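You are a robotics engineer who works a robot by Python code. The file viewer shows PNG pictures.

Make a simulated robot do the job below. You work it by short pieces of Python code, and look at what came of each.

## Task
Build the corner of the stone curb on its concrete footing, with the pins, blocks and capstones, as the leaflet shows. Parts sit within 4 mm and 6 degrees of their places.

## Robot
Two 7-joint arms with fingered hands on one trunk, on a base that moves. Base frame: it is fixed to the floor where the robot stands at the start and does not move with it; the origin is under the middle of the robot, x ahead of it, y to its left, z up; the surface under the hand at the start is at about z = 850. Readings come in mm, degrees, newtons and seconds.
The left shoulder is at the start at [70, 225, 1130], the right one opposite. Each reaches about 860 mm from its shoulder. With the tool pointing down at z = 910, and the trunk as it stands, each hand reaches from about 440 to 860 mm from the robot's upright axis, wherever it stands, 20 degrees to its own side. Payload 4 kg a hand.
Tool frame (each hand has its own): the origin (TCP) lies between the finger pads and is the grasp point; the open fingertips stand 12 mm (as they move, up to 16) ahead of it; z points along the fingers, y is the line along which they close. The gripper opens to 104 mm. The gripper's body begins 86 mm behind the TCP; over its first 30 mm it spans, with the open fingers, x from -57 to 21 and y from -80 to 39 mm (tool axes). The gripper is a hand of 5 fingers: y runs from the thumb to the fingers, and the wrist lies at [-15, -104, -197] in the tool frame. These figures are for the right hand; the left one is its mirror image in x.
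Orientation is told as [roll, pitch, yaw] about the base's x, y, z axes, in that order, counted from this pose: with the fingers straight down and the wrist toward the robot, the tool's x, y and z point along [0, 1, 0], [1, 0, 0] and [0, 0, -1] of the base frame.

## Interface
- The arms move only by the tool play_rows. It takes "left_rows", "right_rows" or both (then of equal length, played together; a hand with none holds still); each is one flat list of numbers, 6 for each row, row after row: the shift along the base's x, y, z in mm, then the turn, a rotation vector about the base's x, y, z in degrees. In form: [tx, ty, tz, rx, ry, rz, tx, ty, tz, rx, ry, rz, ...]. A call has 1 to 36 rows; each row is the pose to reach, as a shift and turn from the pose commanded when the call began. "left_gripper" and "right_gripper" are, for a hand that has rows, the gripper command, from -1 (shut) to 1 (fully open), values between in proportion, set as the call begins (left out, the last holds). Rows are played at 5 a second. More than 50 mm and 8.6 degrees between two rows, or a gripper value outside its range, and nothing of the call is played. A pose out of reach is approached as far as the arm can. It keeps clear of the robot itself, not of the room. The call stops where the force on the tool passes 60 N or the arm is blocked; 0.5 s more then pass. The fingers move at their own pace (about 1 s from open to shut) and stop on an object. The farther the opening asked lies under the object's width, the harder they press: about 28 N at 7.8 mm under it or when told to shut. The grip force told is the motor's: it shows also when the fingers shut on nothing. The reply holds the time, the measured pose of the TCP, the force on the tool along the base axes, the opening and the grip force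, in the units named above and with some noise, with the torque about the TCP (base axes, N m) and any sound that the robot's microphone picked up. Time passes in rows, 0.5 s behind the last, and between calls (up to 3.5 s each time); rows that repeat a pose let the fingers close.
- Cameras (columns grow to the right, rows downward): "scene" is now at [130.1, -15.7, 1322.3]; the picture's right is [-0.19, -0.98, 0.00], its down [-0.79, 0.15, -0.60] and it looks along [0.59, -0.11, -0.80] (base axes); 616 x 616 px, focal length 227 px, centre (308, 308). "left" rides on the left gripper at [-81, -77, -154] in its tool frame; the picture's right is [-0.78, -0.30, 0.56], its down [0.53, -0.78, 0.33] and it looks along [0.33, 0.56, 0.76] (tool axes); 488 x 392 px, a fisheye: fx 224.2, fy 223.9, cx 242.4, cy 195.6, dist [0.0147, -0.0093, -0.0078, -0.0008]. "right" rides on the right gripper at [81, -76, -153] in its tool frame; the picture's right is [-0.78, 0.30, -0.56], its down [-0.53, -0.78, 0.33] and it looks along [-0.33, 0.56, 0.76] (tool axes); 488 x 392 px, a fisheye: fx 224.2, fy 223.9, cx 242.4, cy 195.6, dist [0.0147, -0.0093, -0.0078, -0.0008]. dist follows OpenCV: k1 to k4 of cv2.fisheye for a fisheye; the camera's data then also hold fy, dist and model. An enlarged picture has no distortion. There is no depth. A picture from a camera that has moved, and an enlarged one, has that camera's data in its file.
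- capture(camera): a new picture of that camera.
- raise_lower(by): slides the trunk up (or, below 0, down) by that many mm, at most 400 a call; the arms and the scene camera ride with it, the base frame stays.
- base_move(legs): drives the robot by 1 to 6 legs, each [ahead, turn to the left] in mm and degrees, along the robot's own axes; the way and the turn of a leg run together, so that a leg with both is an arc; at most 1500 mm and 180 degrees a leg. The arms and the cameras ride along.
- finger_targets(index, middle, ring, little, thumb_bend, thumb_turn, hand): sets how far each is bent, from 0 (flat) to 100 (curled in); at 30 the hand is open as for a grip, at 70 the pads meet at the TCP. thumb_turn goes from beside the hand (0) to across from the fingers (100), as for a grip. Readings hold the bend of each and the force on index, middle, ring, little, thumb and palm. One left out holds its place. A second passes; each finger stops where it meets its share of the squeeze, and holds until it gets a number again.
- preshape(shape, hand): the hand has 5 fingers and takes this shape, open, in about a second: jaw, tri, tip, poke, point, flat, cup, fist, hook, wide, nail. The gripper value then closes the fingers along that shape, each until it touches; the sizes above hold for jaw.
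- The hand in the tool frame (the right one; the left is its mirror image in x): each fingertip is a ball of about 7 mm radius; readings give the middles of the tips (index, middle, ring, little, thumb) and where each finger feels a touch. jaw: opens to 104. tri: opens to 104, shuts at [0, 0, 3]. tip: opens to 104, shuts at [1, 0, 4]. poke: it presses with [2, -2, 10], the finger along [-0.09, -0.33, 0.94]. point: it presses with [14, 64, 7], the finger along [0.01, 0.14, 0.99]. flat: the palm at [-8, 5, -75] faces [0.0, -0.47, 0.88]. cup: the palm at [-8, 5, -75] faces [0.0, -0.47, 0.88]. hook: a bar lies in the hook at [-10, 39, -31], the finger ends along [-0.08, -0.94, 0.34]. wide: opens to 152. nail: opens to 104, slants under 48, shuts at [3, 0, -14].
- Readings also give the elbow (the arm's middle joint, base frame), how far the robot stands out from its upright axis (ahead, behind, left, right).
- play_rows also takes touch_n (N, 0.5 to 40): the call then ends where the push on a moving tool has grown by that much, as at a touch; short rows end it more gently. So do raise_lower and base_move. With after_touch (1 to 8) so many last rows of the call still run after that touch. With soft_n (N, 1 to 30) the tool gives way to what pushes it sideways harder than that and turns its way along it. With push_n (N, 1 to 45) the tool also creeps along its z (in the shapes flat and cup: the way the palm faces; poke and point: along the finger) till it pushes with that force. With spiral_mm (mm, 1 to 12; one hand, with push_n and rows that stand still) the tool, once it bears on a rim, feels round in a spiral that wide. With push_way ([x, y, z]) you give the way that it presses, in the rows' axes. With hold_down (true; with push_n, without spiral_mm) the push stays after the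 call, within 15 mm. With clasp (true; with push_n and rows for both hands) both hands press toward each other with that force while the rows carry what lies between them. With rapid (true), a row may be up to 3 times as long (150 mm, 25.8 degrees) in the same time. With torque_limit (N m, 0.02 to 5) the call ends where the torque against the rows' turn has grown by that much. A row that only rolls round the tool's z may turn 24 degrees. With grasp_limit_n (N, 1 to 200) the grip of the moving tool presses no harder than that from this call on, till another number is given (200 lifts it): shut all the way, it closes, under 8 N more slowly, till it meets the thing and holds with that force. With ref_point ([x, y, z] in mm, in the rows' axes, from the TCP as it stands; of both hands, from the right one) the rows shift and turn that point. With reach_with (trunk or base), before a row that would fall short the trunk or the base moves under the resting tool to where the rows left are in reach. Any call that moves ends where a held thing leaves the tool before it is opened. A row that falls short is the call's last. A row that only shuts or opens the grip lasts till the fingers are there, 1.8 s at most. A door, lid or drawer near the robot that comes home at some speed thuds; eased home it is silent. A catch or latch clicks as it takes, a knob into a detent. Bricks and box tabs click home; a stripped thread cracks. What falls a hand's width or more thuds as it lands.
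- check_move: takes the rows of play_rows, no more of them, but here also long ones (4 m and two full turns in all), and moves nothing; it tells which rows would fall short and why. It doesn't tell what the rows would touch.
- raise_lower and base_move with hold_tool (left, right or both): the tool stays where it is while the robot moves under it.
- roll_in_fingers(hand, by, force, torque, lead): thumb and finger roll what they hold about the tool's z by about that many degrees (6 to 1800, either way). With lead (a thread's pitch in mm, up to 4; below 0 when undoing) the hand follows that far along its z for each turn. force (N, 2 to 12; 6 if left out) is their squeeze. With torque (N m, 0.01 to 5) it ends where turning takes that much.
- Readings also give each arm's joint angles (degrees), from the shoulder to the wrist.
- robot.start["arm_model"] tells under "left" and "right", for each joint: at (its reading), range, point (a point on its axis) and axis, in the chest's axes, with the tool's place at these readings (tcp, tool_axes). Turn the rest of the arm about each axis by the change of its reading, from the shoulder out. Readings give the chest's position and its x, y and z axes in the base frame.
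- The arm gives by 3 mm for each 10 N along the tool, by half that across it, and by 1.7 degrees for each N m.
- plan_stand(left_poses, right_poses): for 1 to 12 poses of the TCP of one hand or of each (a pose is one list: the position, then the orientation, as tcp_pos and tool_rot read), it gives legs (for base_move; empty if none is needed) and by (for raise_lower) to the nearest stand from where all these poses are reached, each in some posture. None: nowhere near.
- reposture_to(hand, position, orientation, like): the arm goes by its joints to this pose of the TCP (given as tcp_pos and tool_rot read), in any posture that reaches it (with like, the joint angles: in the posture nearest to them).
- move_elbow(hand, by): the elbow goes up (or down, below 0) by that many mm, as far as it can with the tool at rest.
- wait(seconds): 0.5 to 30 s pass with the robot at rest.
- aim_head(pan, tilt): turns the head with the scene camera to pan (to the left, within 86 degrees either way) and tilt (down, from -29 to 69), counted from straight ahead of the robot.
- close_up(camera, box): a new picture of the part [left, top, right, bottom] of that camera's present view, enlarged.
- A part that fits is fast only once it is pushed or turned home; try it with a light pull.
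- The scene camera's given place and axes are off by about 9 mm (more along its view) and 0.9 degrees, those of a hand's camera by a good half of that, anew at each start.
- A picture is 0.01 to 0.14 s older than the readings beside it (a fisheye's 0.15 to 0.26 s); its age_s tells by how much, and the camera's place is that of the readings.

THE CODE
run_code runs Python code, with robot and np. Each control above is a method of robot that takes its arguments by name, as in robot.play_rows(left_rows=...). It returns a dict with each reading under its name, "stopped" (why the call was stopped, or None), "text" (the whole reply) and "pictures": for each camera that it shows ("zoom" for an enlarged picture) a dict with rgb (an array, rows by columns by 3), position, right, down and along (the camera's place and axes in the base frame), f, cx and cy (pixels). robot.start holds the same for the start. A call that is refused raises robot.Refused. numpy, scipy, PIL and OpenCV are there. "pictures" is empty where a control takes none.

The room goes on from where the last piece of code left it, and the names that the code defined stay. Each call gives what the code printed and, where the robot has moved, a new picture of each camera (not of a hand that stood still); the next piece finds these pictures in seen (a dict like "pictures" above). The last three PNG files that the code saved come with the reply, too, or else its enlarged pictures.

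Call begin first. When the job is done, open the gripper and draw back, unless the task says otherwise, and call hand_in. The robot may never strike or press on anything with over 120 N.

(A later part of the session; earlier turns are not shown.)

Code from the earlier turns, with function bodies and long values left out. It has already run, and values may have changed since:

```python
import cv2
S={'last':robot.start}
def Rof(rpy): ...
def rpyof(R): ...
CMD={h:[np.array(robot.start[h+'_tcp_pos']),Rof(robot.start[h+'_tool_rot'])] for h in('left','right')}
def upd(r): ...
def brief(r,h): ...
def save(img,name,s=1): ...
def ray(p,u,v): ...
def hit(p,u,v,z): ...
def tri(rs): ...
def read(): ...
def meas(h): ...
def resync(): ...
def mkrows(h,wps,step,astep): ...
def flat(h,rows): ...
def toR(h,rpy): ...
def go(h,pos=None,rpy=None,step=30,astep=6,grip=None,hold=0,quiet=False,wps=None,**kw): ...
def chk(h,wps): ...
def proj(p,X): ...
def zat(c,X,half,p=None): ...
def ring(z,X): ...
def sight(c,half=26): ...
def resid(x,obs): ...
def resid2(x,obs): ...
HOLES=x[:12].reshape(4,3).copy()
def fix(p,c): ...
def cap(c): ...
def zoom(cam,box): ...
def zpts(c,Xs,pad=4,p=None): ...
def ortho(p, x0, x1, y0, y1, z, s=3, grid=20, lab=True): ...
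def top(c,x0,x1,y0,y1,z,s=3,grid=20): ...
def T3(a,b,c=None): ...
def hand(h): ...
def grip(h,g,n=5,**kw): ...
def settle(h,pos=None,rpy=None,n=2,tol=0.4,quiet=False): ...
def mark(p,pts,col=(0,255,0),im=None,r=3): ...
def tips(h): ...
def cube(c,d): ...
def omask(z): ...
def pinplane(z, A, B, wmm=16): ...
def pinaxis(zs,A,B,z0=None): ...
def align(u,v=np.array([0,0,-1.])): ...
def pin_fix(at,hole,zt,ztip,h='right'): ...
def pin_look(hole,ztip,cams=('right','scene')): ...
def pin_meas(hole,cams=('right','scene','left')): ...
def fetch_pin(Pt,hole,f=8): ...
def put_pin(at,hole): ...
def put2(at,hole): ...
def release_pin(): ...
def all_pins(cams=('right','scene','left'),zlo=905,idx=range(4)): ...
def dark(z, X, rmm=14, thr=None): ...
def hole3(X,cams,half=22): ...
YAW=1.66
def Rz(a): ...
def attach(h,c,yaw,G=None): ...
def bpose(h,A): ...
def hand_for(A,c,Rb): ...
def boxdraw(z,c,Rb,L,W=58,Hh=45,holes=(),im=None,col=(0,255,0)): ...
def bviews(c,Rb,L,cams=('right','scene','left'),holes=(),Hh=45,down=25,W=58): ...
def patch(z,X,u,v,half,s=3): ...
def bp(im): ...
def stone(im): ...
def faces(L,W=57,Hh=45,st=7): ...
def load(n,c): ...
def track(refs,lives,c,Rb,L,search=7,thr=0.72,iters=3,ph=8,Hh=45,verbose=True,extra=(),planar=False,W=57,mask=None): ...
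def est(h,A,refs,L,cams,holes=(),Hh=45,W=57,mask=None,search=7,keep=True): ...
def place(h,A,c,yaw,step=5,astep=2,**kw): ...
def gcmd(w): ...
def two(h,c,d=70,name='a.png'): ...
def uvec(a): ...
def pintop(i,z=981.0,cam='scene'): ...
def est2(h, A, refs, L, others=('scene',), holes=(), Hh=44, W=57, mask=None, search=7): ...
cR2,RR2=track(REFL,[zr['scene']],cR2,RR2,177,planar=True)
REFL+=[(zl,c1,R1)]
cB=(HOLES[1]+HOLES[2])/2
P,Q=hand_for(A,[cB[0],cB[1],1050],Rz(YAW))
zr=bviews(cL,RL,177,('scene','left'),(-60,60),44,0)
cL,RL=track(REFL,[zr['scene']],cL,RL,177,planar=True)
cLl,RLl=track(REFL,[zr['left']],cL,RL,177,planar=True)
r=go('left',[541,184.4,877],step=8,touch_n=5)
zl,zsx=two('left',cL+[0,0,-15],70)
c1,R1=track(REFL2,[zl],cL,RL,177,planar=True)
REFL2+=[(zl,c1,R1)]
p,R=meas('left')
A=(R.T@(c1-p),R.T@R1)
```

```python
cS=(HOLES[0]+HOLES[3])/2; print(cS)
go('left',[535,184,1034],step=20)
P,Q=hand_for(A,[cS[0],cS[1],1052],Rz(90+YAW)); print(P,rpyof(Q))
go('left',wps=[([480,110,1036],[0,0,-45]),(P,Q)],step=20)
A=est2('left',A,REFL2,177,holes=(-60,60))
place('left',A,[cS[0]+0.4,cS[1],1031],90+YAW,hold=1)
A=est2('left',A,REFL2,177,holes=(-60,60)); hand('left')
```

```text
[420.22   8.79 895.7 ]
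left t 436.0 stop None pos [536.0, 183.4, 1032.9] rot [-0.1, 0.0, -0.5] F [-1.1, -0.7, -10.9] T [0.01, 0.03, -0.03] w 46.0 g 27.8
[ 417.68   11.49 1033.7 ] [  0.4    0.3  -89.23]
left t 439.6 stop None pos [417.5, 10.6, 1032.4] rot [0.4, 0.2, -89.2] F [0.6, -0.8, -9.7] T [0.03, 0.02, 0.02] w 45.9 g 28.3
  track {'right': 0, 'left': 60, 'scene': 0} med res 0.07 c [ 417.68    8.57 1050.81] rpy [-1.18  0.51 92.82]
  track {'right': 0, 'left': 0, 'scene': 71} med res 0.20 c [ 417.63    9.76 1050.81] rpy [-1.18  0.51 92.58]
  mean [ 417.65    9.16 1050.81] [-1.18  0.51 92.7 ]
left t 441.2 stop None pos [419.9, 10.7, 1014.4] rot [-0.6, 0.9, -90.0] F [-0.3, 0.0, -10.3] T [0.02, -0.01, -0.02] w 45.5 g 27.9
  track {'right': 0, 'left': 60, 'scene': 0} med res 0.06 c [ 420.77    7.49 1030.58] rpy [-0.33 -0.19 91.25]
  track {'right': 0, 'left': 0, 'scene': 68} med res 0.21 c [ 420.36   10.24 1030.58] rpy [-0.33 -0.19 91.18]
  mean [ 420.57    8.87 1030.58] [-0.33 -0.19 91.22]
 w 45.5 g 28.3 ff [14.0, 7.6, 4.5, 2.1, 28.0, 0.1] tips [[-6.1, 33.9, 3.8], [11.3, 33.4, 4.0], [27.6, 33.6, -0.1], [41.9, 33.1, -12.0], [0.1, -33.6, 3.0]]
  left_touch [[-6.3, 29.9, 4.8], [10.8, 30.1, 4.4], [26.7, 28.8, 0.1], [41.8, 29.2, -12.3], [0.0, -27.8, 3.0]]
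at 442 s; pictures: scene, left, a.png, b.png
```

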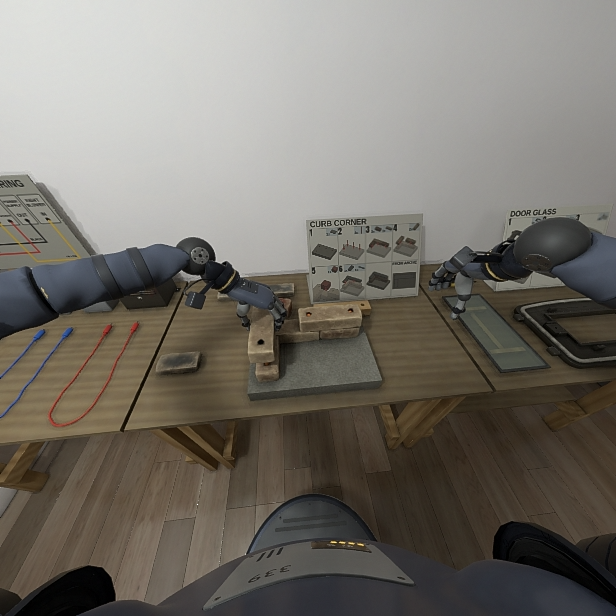

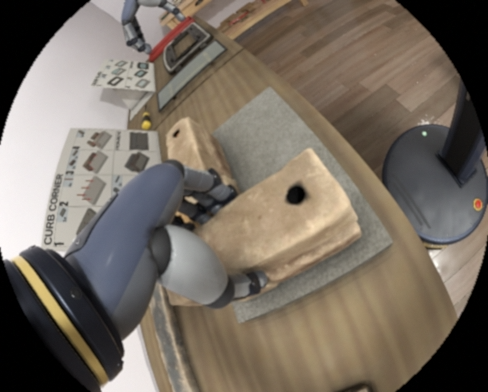

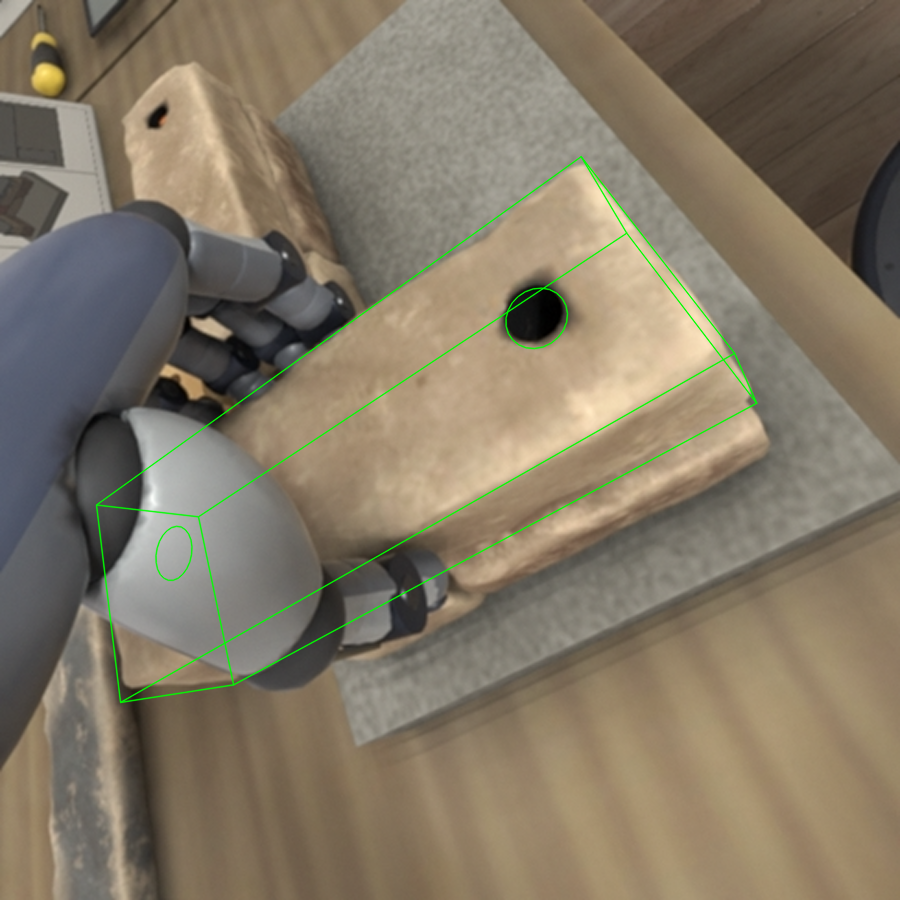

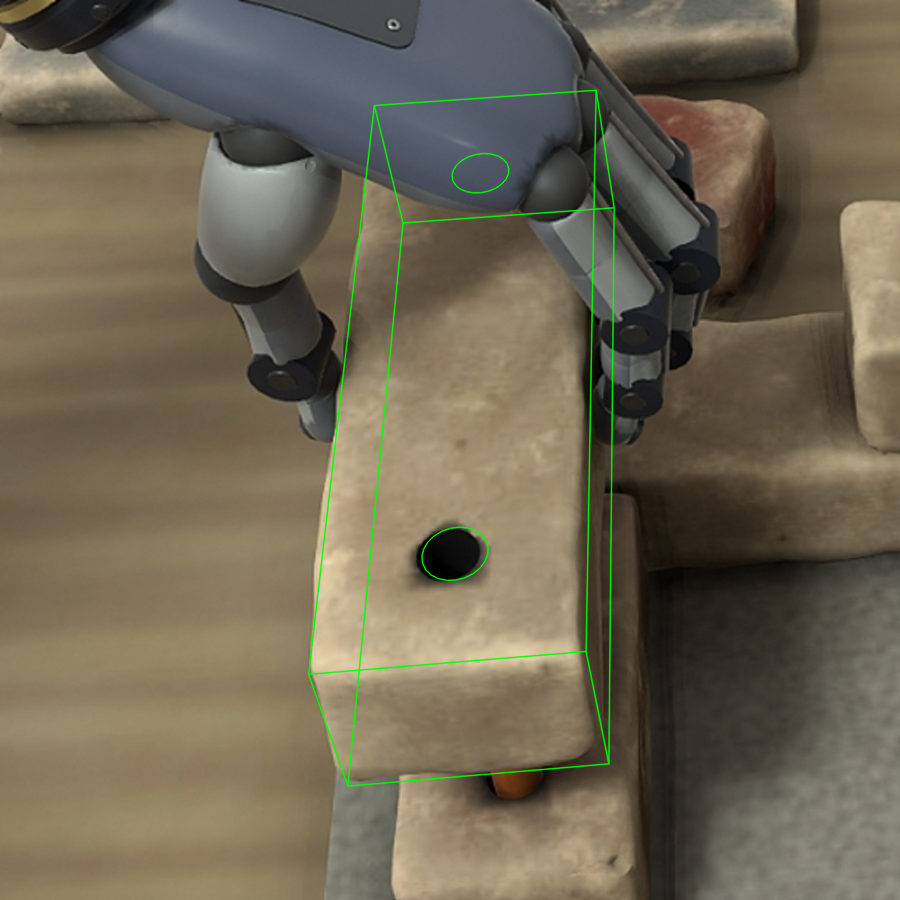

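```python
go('left',CMD['left'][0]+[0,-0.9,-1],Rz(0.5)@CMD['left'][1],step=2)
r=go('left',CMD['left'][0]+[0,0,-20],step=2,touch_n=4)
if not r['stopped']:
    r=go('left',CMD['left'][0]+[0,1.0,-30],step=3,touch_n=8)
A=est2('left',A,REFL2,177,holes=(-60,60)); brief(S['last'],'left'); hand('left')
```

```text
left t 442.3 stop None pos [420.7, 10.0, 1012.0] rot [-0.5, 0.9, -90.0] F [-0.2, 0.8, -10.0] T [0.05, 0.05, -0.01] w 45.5 g 27.7
left t 444.6 stop None pos [419.5, 9.4, 992.8] rot [-0.6, 0.9, -90.0] F [0.8, -0.7, -9.5] T [0.03, 0.0, 0.0] w 45.8 g 27.7
  resync err 6.5 0.6
left t 447.4 stop stopped in row 11 (left hand): the force on the tool changed by as much as was asked; the commanded pose now lies on the row's line, as far along as the tool got pos [419.7, 10.6, 968.0] rot [-0.6, 0.8, -90.1] F [0.0, -0.4, -9.2] T [0.03, 0.04, -0.03] w 45.7 g 28.4
  track {'right': 0, 'left': 52, 'scene': 0} med res 0.12 c [419.74   7.51 984.94] rpy [ 0.02  0.6  92.1 ]
  track {'right': 0, 'left': 0, 'scene': 62} med res 0.23 c [420.11  10.13 984.94] rpy [ 0.02  0.6  92.39]
  mean [419.93   8.82 984.94] [ 0.02  0.6  92.24]
left t 447.9 stop None pos [419.8, 10.5, 967.9] rot [-0.6, 0.8, -90.0] F [0.5, -0.4, -7.2] T [0.01, 0.05, 0.0] w 45.7 g 28.3
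 w 45.7 g 28.3 ff [14.8, 7.1, 4.3, 1.5, 27.2, 0.1] tips [[-6.1, 33.9, 3.8], [11.3, 33.4, 4.0], [27.8, 34.3, -1.1], [42.1, 33.3, -12.5], [-0.7, -33.3, 3.2]]
  left_touch [[-6.2, 30.7, 4.1], [11.6, 29.6, 3.8], [28.2, 29.0, 0.3], [41.6, 28.2, -11.7], [-0.4, -27.3, 3.9]]
at 448 s; pictures: scene, left, a.png, b.png
```

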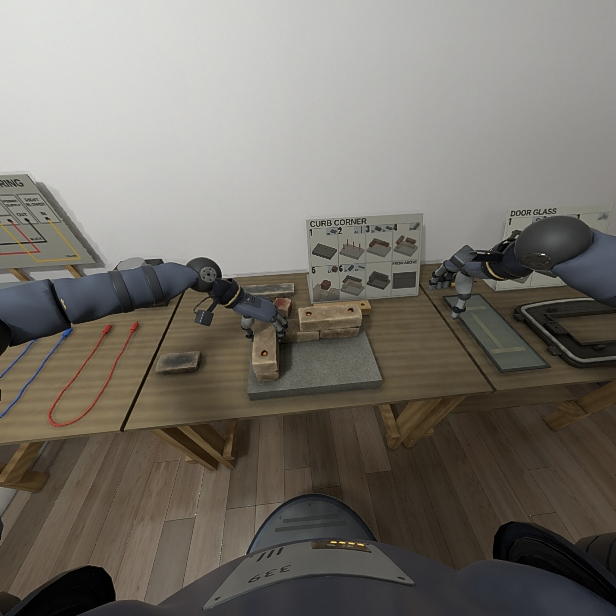

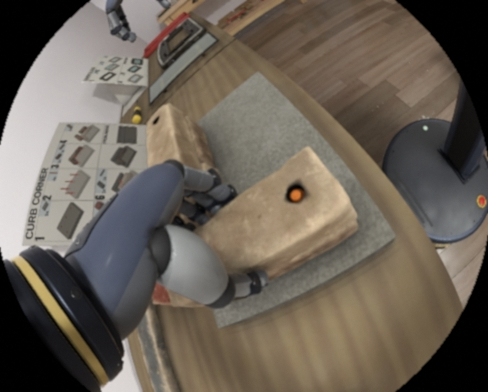

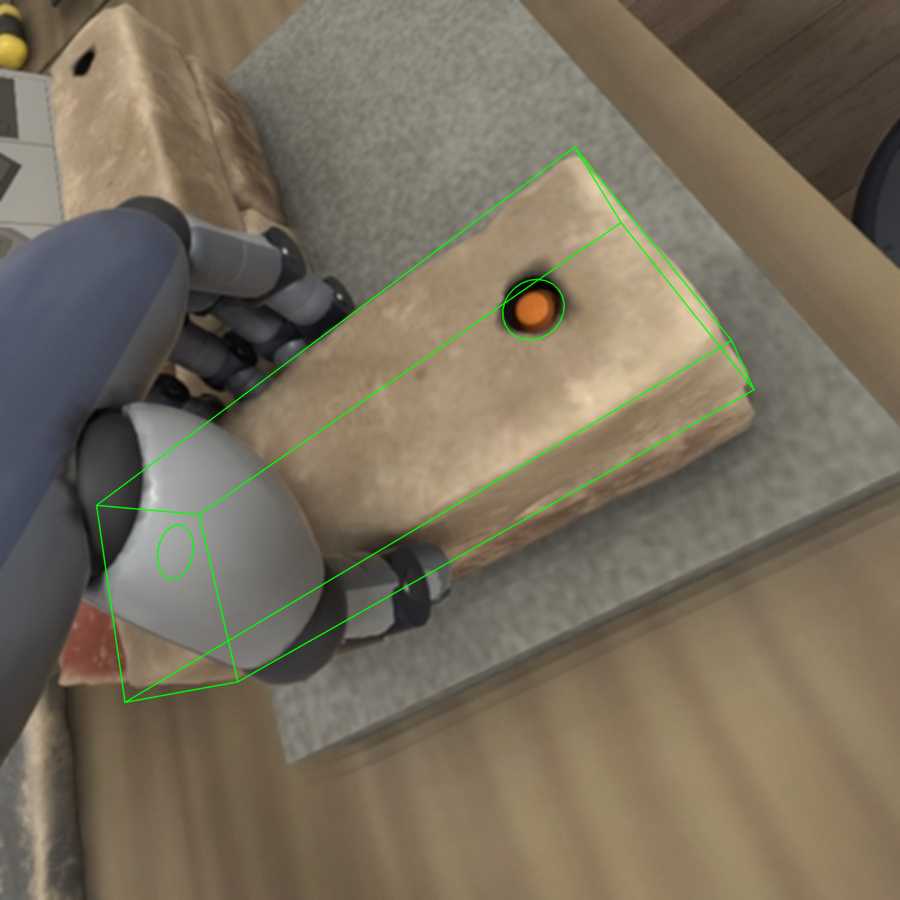

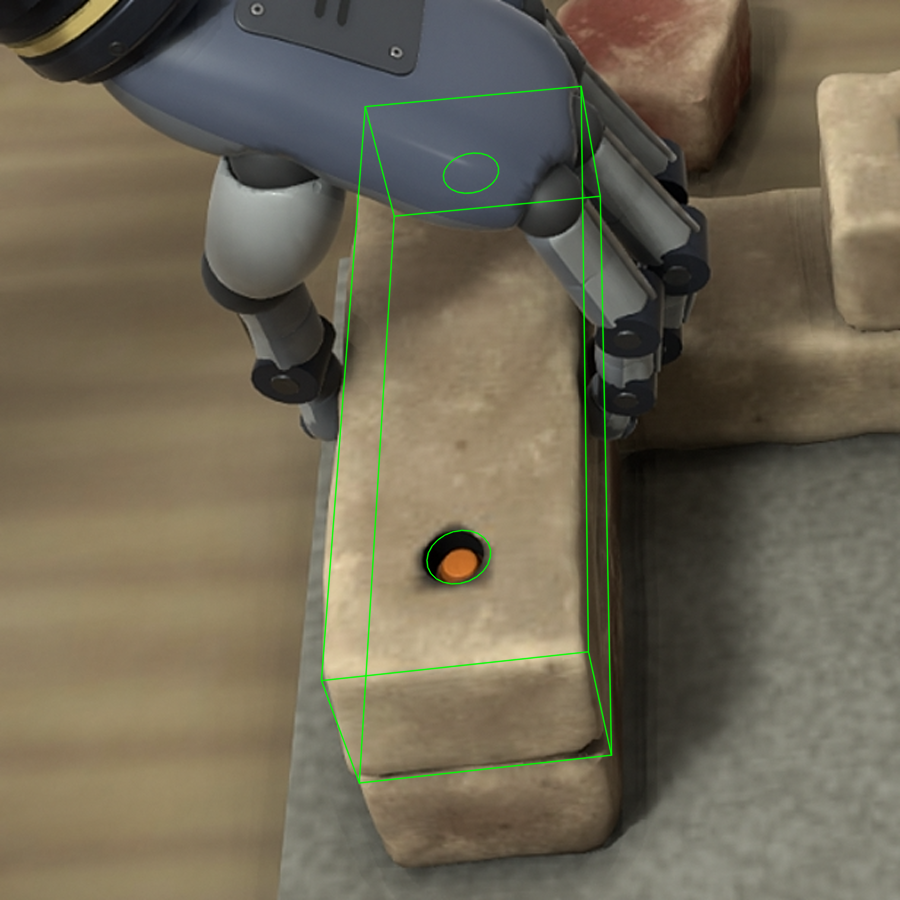

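```python
go('left',CMD['left'][0]+[0,0,-2],step=1,hold=2)
grip('left',gcmd(78),n=5)
go('left',CMD['left'][0]+[0,0,85],step=15)
go('left',[560,45,1080],[0,0,0]); read()
a,zg=top('left',430,530,-110,50,985,6,10); 
go('left',[660,60,1050],[0,0,0]); read()
b,zcl=top('left',570,680,-100,60,896,6,10)
save(np.vstack([a,b]),'a.png')
go('left',[480,260,1080],[0,0,0]); read()
a,zgs=top('scene',430,530,-110,50,985,6,10); b,zcs=top('scene',570,680,-100,60,896,6,10)
save(np.vstack([a,b]),'b.png')
```

```text
left t 448.8 stop None pos [419.7, 10.5, 967.7] rot [-0.5, 0.8, -90.0] F [0.2, 1.0, -3.7] T [-0.04, 0.03, 0.01] w 45.7 g 28.0
left t 452.4 stop None pos [420.5, 10.8, 967.7] rot [-0.5, 0.8, -90.0] F [-0.3, 0.7, -0.1] T [-0.01, 0.01, -0.01] w 80.1 g 0.0
 w 80.1 g 0.0 ff [0.0, 0.1, 0.0, 0.0, 0.0, 0.0] tips [[-5.6, 46.3, 4.0], [11.1, 46.8, 4.1], [27.7, 46.2, -0.2], [42.7, 46.5, -13.8], [0.0, -46.9, 3.0]]
  left_touch [[-6.6, 30.3, 3.4], [11.5, 30.4, 4.2], [28.7, 29.1, -0.6], [41.5, 28.1, -12.1], [-0.1, -26.8, 2.4]]
left t 454.1 stop None pos [421.9, 10.2, 1050.6] rot [-0.4, 0.7, -90.0] F [0.0, 0.7, -0.2] T [0.02, -0.01, -0.03] w 80.1 g 0.1
left t 457.7 stop None pos [560.2, 45.6, 1079.8] rot [-0.2, 0.2, 0.3] F [-0.5, 0.6, 0.8] T [0.03, 0.04, 0.0] w 80.1 g 0.0
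left t 460.0 stop None pos [662.7, 59.3, 1050.3] rot [-0.1, 0.1, 0.2] F [0.1, -0.6, -0.3] T [0.0, 0.0, 0.03] w 80.1 g 0.2
left t 463.0 stop None pos [481.6, 261.8, 1078.6] rot [-0.2, -0.3, 0.1] F [0.5, -0.7, 0.1] T [-0.02, -0.02, 0.01] w 80.1 g 0.0
at 463 s; pictures: scene, left, a.png, b.png
```

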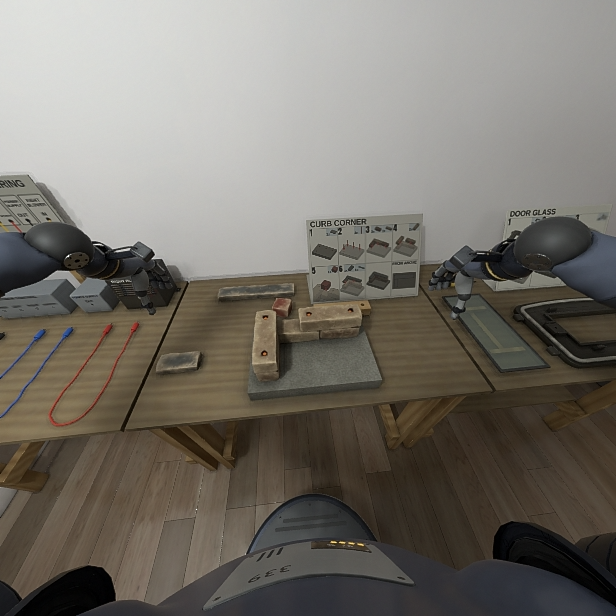

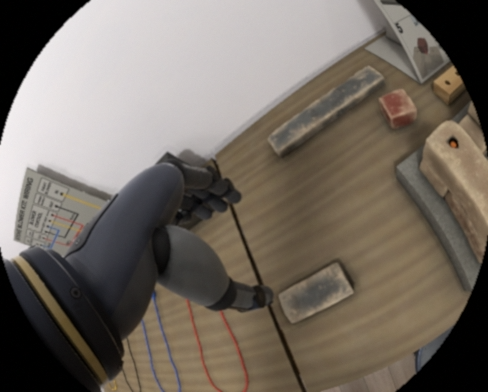

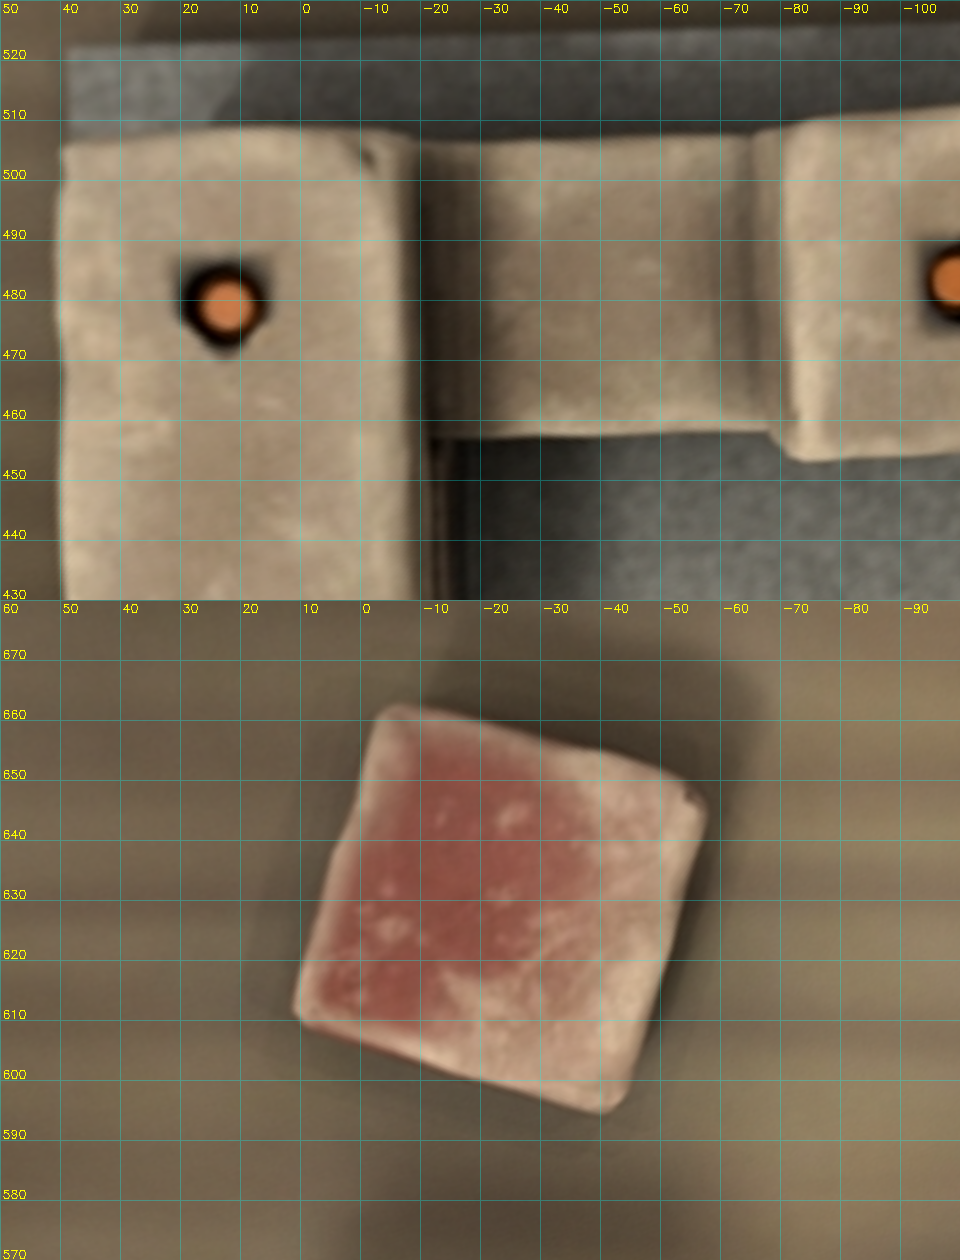

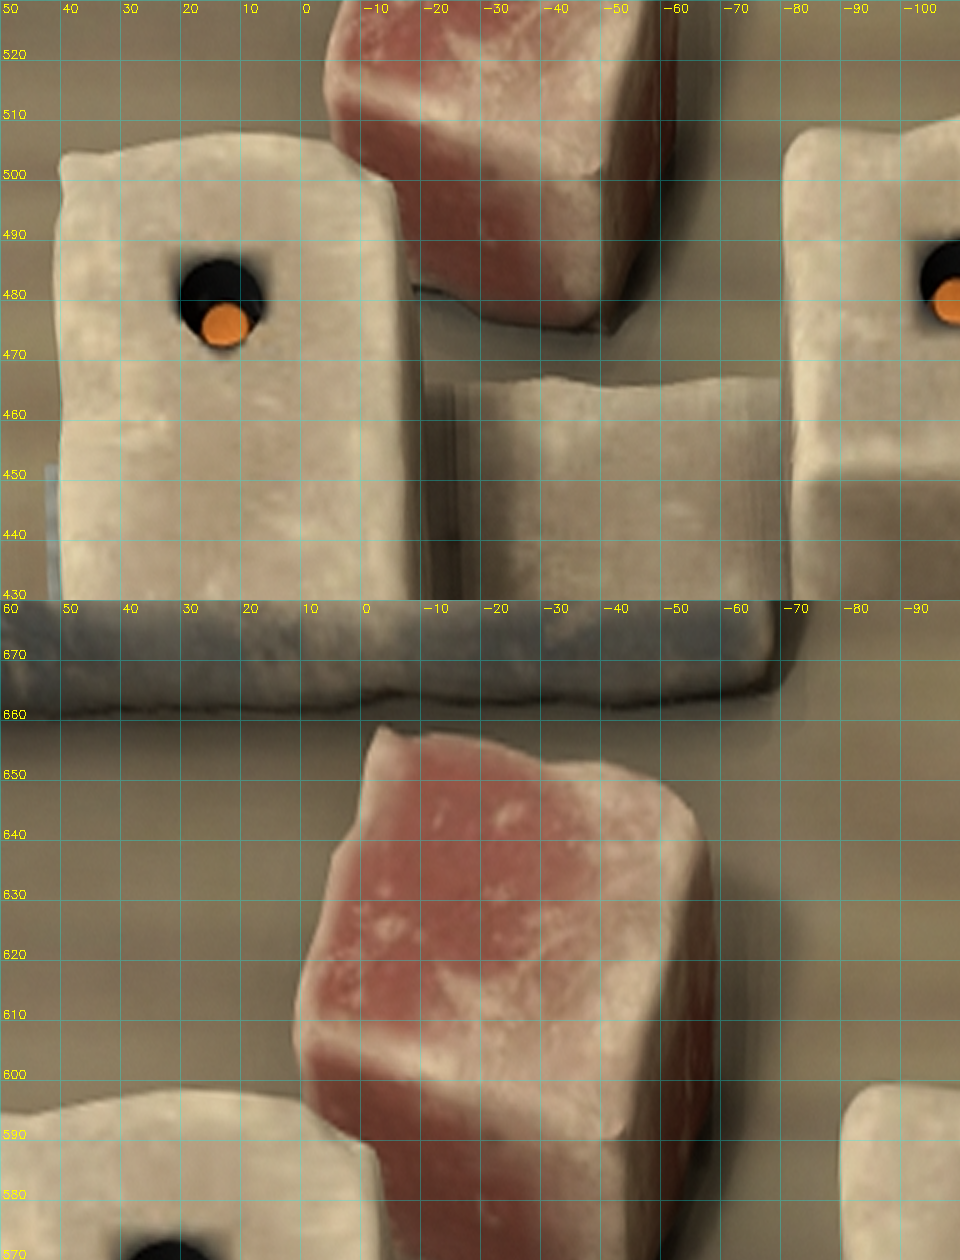

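```python
cC=np.array([628.5,-23,895.7]); RC=Rz(-15.7)
upd(robot.aim_head(pan=-10,tilt=35)); read()
zl5=zpts('scene',cube([680,-190,925],38)); zc=zpts('scene',cube(cC+[0,0,-20],36))
save(np.hstack([zl5['rgb'],zc['rgb']]),'a.png',1.3)
zl6=zpts('scene',cube([690,-515,925],45)); zl7=zpts('scene',cube([690,-400,925],45)); save(np.hstack([zl7['rgb'],zl6['rgb']]),'b.png',1.4)
```

```text
at 465 s; pictures: scene, a.png, b.png
```

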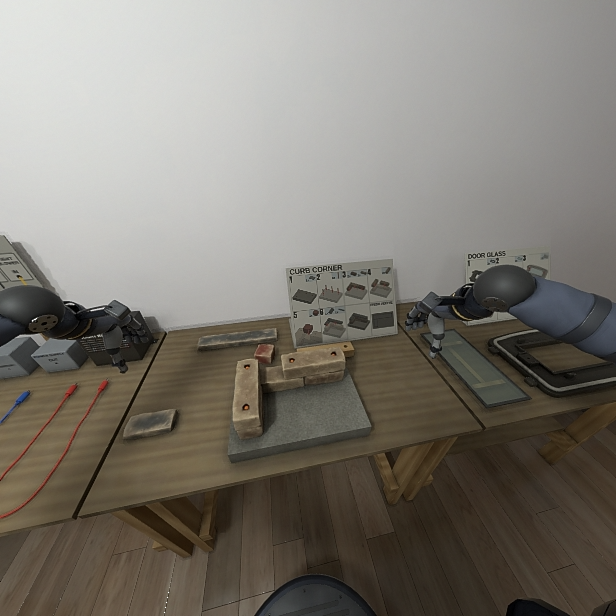

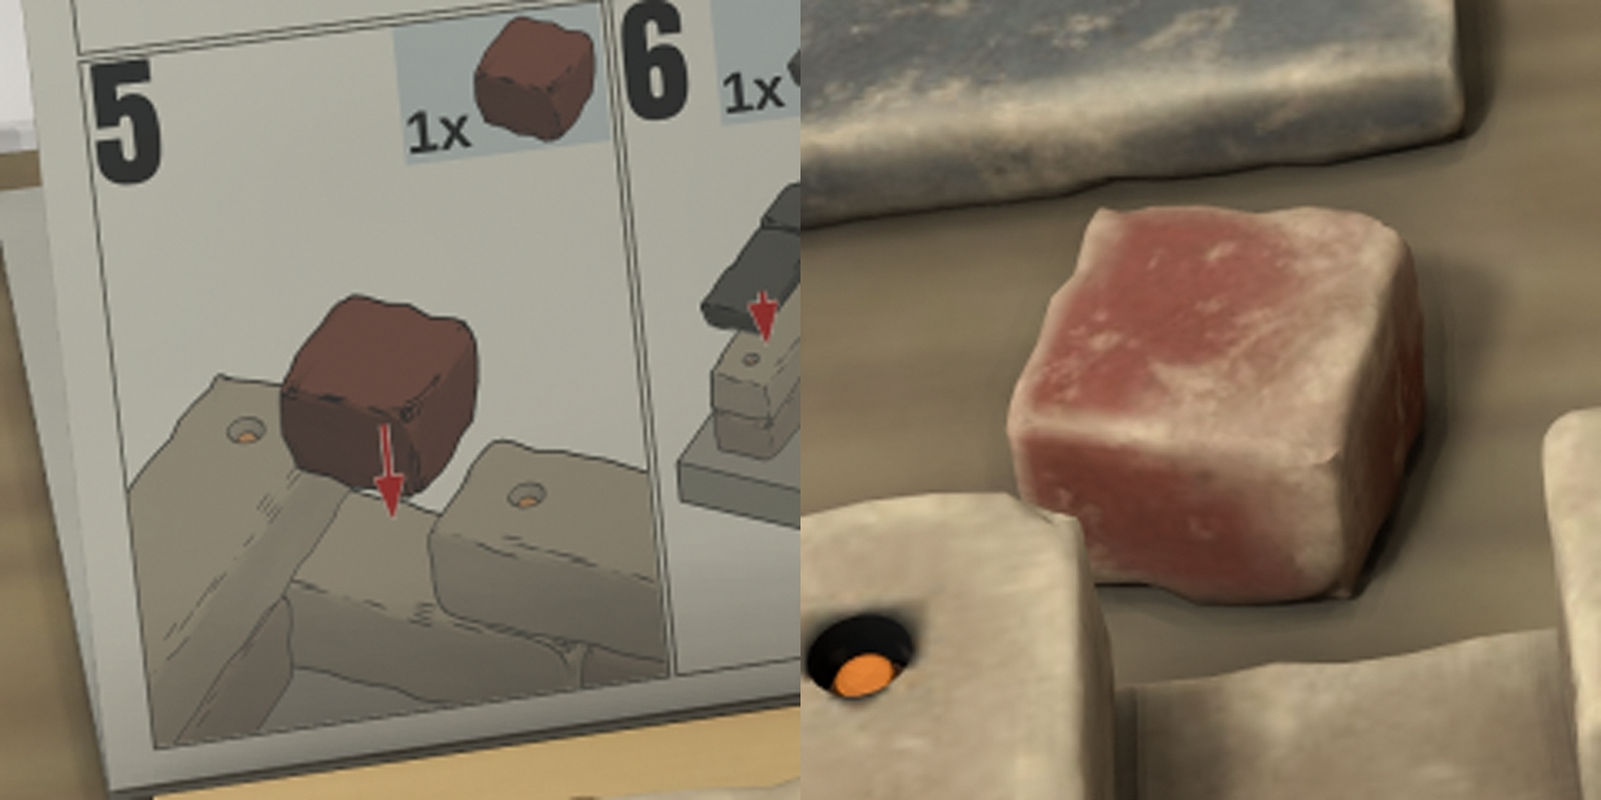

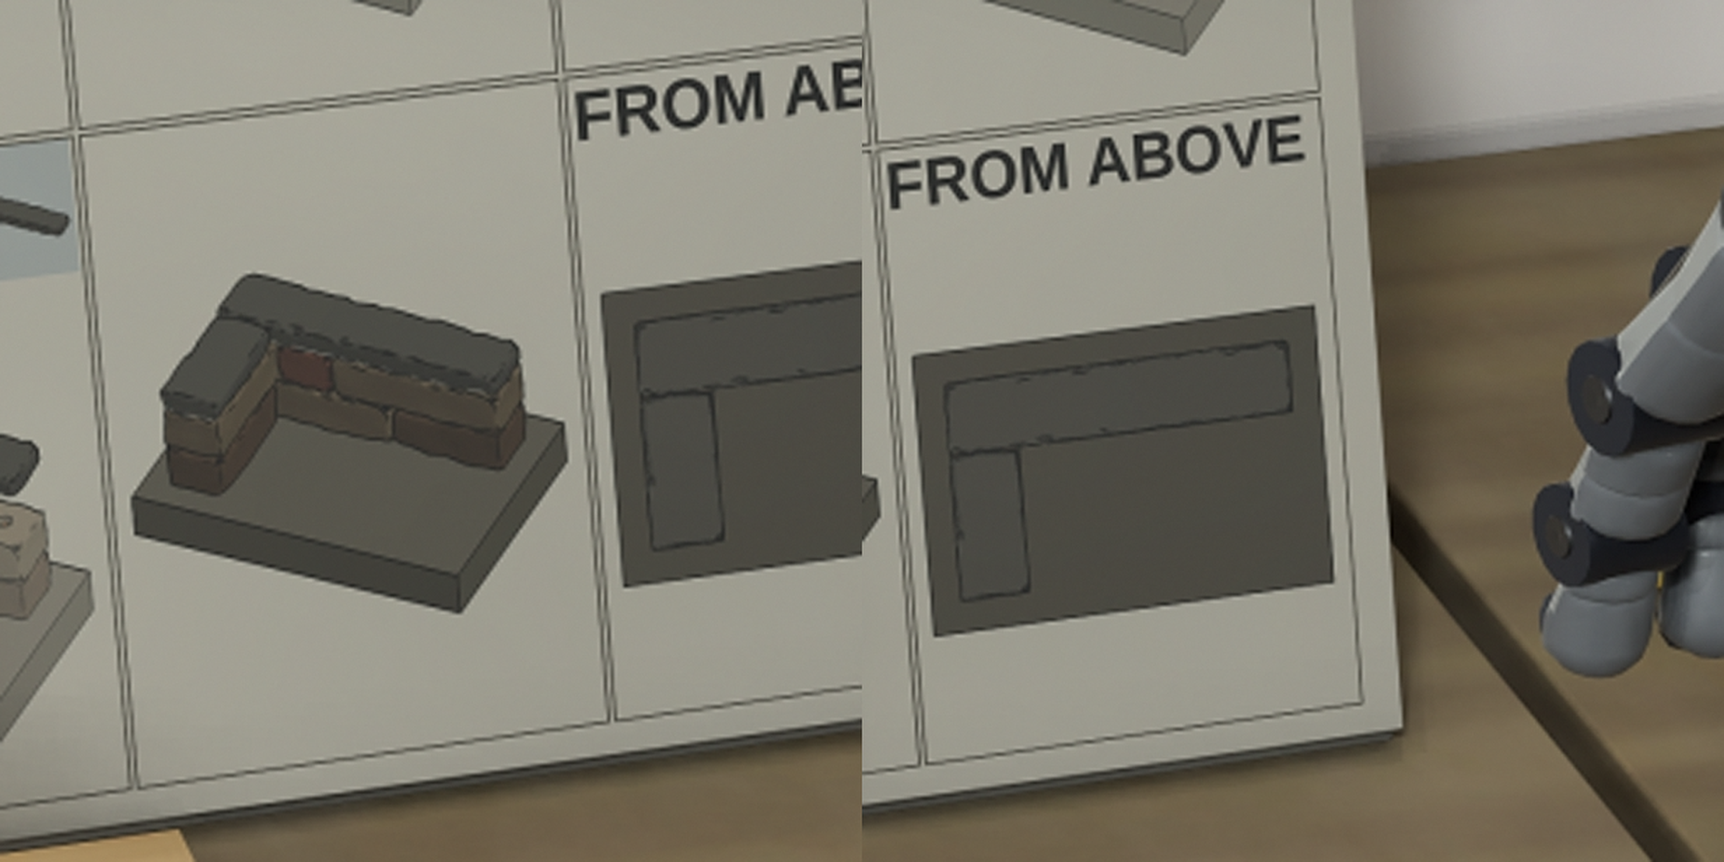

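```python
upd(robot.aim_head(pan=-5,tilt=45)); 
upd(robot.preshape(shape='tri',hand='right'))
def anyc(im): return ((im[...,0]>im[...,2]*1.1))
REFC=[(zcl,cC,RC)]
cs_,Rs_=track(REFC,[zcs],cC,RC,57,planar=True,mask=anyc); REFC+=[(zcs,cs_,Rs_)]
chk('right',[([520,-200,1070],[0,0,40]),([628.5,-23,1040],[0,0,74.3]),([628.5,-23,878],[0,0,74.3])])
go('right',wps=[([520,-200,1070],[0,0,40]),([628.5,-23,1040],[0,0,74.3])],grip=gcmd(80))
go('right',[628.3,-23.5,935],step=12,touch_n=6); settle('right',n=1); hand('right'); print(S['last']['right_elbow'])
z1=zpts('left',cube([600,-60,980],110)); z2=zpts('scene',cube([590,-70,990],110)); save(np.hstack([cv2.resize(z['rgb'],(700,700)) for z in (z1,z2)]),'a.png')
```

```text
track {'right': 0, 'left': 0, 'scene': 25} med res 0.08 c [628.91 -22.41 895.7 ] rpy [  0.     0.   -15.66]
right hand would fall short: row 2, 3 (row 2: the arm is stretched; short by 28.0 mm and 5.0 degrees; no clear posture reaches the last pose from here; it does with the base 100.0 mm ahead and 0.0 to the left; with reach_with the robot looks for a place from which the rows are in reach)
right fingertips at the last pose, as now bent (base frame): [[636.0, 37.0, 875.0], [653.0, 33.0, 874.0], [651.0, -35.0, 930.0], [662.0, -40.0, 936.0], [613.0, -78.0, 875.0]]
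  resync err 26.2 4.7
right t 471.1 stop None pos [614.3, -44.8, 1043.2] rot [0.1, -0.2, 69.6] F [0.7, -1.4, 0.7] T [0.0, -0.01, -0.01] w 82.4 g 0.2
  ! right hand out of reach, approached as far as the arm can: row 16 (row 16: the arm is stretched; short by 28.0 mm and 4.0 degrees)
  resync err 103.7 0.1
right t 472.0 stop None pos [615.4, -42.2, 1036.2] rot [0.0, -0.2, 69.6] F [0.2, -0.6, 0.0] T [0.01, 0.0, -0.01] w 82.4 g 0.1
  ! right hand out of reach, approached as far as the arm can: row 1 (row 1: the arm is stretched; short by 4.0 mm and 0.0 degrees)
right t 474.1 stop None pos [615.5, -42.7, 1035.8] rot [0.0, -0.2, 69.5] F [0.6, 0.4, 0.1] T [0.0, -0.01, 0.03] w 82.4 g 0.0
 w 82.4 g 0.0 ff [0.0, 0.0, 0.0, 0.0, 0.1, 0.0] tips [[9.2, 46.9, 3.8], [-9.2, 47.0, 4.2], [-24.6, -6.3, -55.6], [-35.9, -7.5, -61.8], [0.1, -48.2, 2.3]]
  right_touch [[6.6, 29.4, 4.3], [-10.4, 29.7, 4.0], [-28.5, 28.7, 1.2], [-42.4, 29.2, -11.7], [-0.4, -29.0, 2.6]]
[292.0, -228.3, 1230.0]
at 474 s; pictures: scene, right, a.png
```

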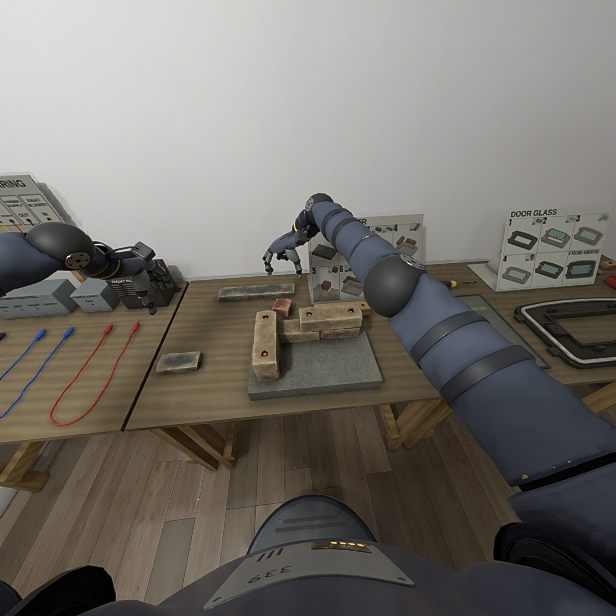

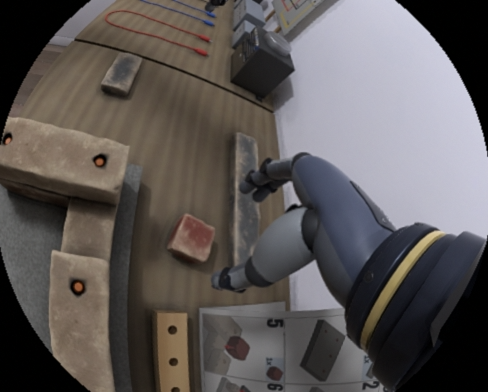

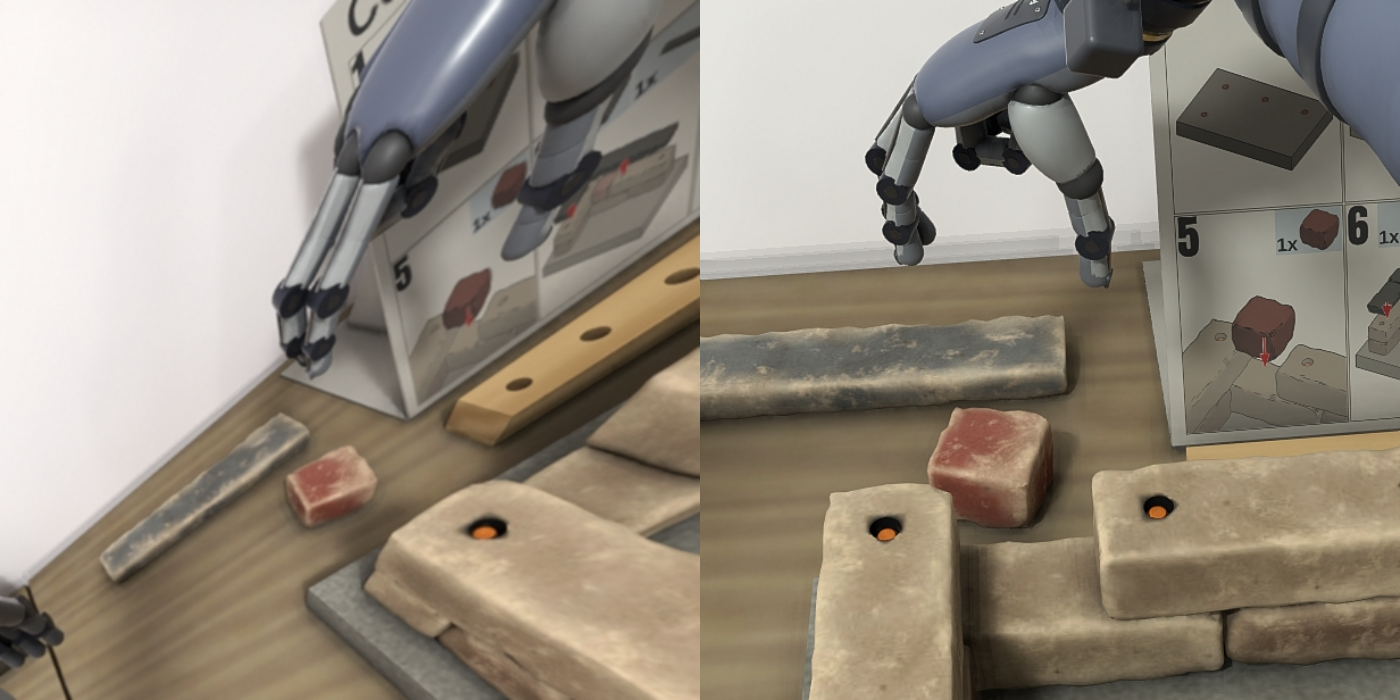

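```python
go('right',[480,-130,1090],[0,0,60])
r=upd(robot.base_move(legs=[[90,0]])); print(r['stopped'],r['robot x, y, heading'],r['stands out']); read(); resync(); brief(S['last'],'right'); brief(S['last'],'left')
chk('right',[([628.5,-23,1060],[0,0,74.3]),([628.5,-23,878],[0,0,74.3]),([628.5,-23,1040],[0,0,74.3]),([482,-49,1040],[0,0,1.7]),([482,-49,967],[0,0,1.7])])
chk('left',[([745,95,960],[0,0,0]),([745,95,866],[0,0,0]),([745,95,1030],[0,0,0]),([483,-109,1030],[0,0,1.7]),([483,-109,1000],[0,0,1.7]),([430,280,1030],[0,0,0]),([430,280,866],[0,0,0]),([430,280,1030],[0,0,0]),([390,8,1030],[0,0,-88]),([390,8,1000],[0,0,-88])])
# has the calibration held?
z=zpts('scene',cube([420,9,985],70)); print(dark(z,np.array([360.4,7,985.])))
zz=bviews(cC,RC,57,('scene','right','left'),(),44,0)
for k in zz: track(REFC,[zz[k]],cC,RC,57,planar=True,mask=anyc)
```

```text
right t 476.0 stop None pos [478.1, -130.7, 1088.4] rot [-0.2, 0.1, 60.2] F [-0.9, 0.0, 0.0] T [0.01, 0.0, -0.03] w 82.4 g 0.1
None [-7.2, -80.5, -0.2] [655.0, 270.0, 590.0, 464.0]
right t 478.2 stop None pos [570.0, -131.2, 1089.6] rot [-0.1, 0.0, 60.2] F [-1.2, 0.2, 0.1] T [0.02, 0.02, 0.03] w 82.4 g 0.0
left t 478.2 stop None pos [572.5, 259.4, 1078.9] rot [-0.1, -0.1, 0.2] F [0.1, 0.5, 0.7] T [-0.03, 0.02, -0.02] w 80.1 g 0.1
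every row is in reach
right fingertips at the last pose, as now bent (base frame): [[528.0, -39.0, 963.0], [529.0, -57.0, 963.0], [475.0, -74.0, 1023.0], [474.0, -85.0, 1029.0], [433.0, -50.0, 964.0]]
every row is in reach
left fingertips at the last pose, as now bent (base frame): [[384.0, -38.0, 996.0], [401.0, -38.0, 996.0], [418.0, -37.0, 1000.0], [433.0, -37.0, 1014.0], [387.0, 56.0, 997.0]]
(array([359.92,   8.99, 985.  ]), np.float64(11.944141330124895))
  track {'right': 0, 'left': 0, 'scene': 35} med res 0.06 c [628.79 -22.52 895.7 ] rpy [  0.     0.   -15.72]
  track {'right': 25, 'left': 0, 'scene': 0} med res 0.08 c [628.08 -24.25 895.7 ] rpy [  0.     0.   -15.61]
  track {'right': 0, 'left': 31, 'scene': 0} med res 0.19 c [629.81 -22.33 895.7 ] rpy [  0.     0.   -16.15]
at 478 s; pictures: scene, right, left, a.png, b.png, c.png
```

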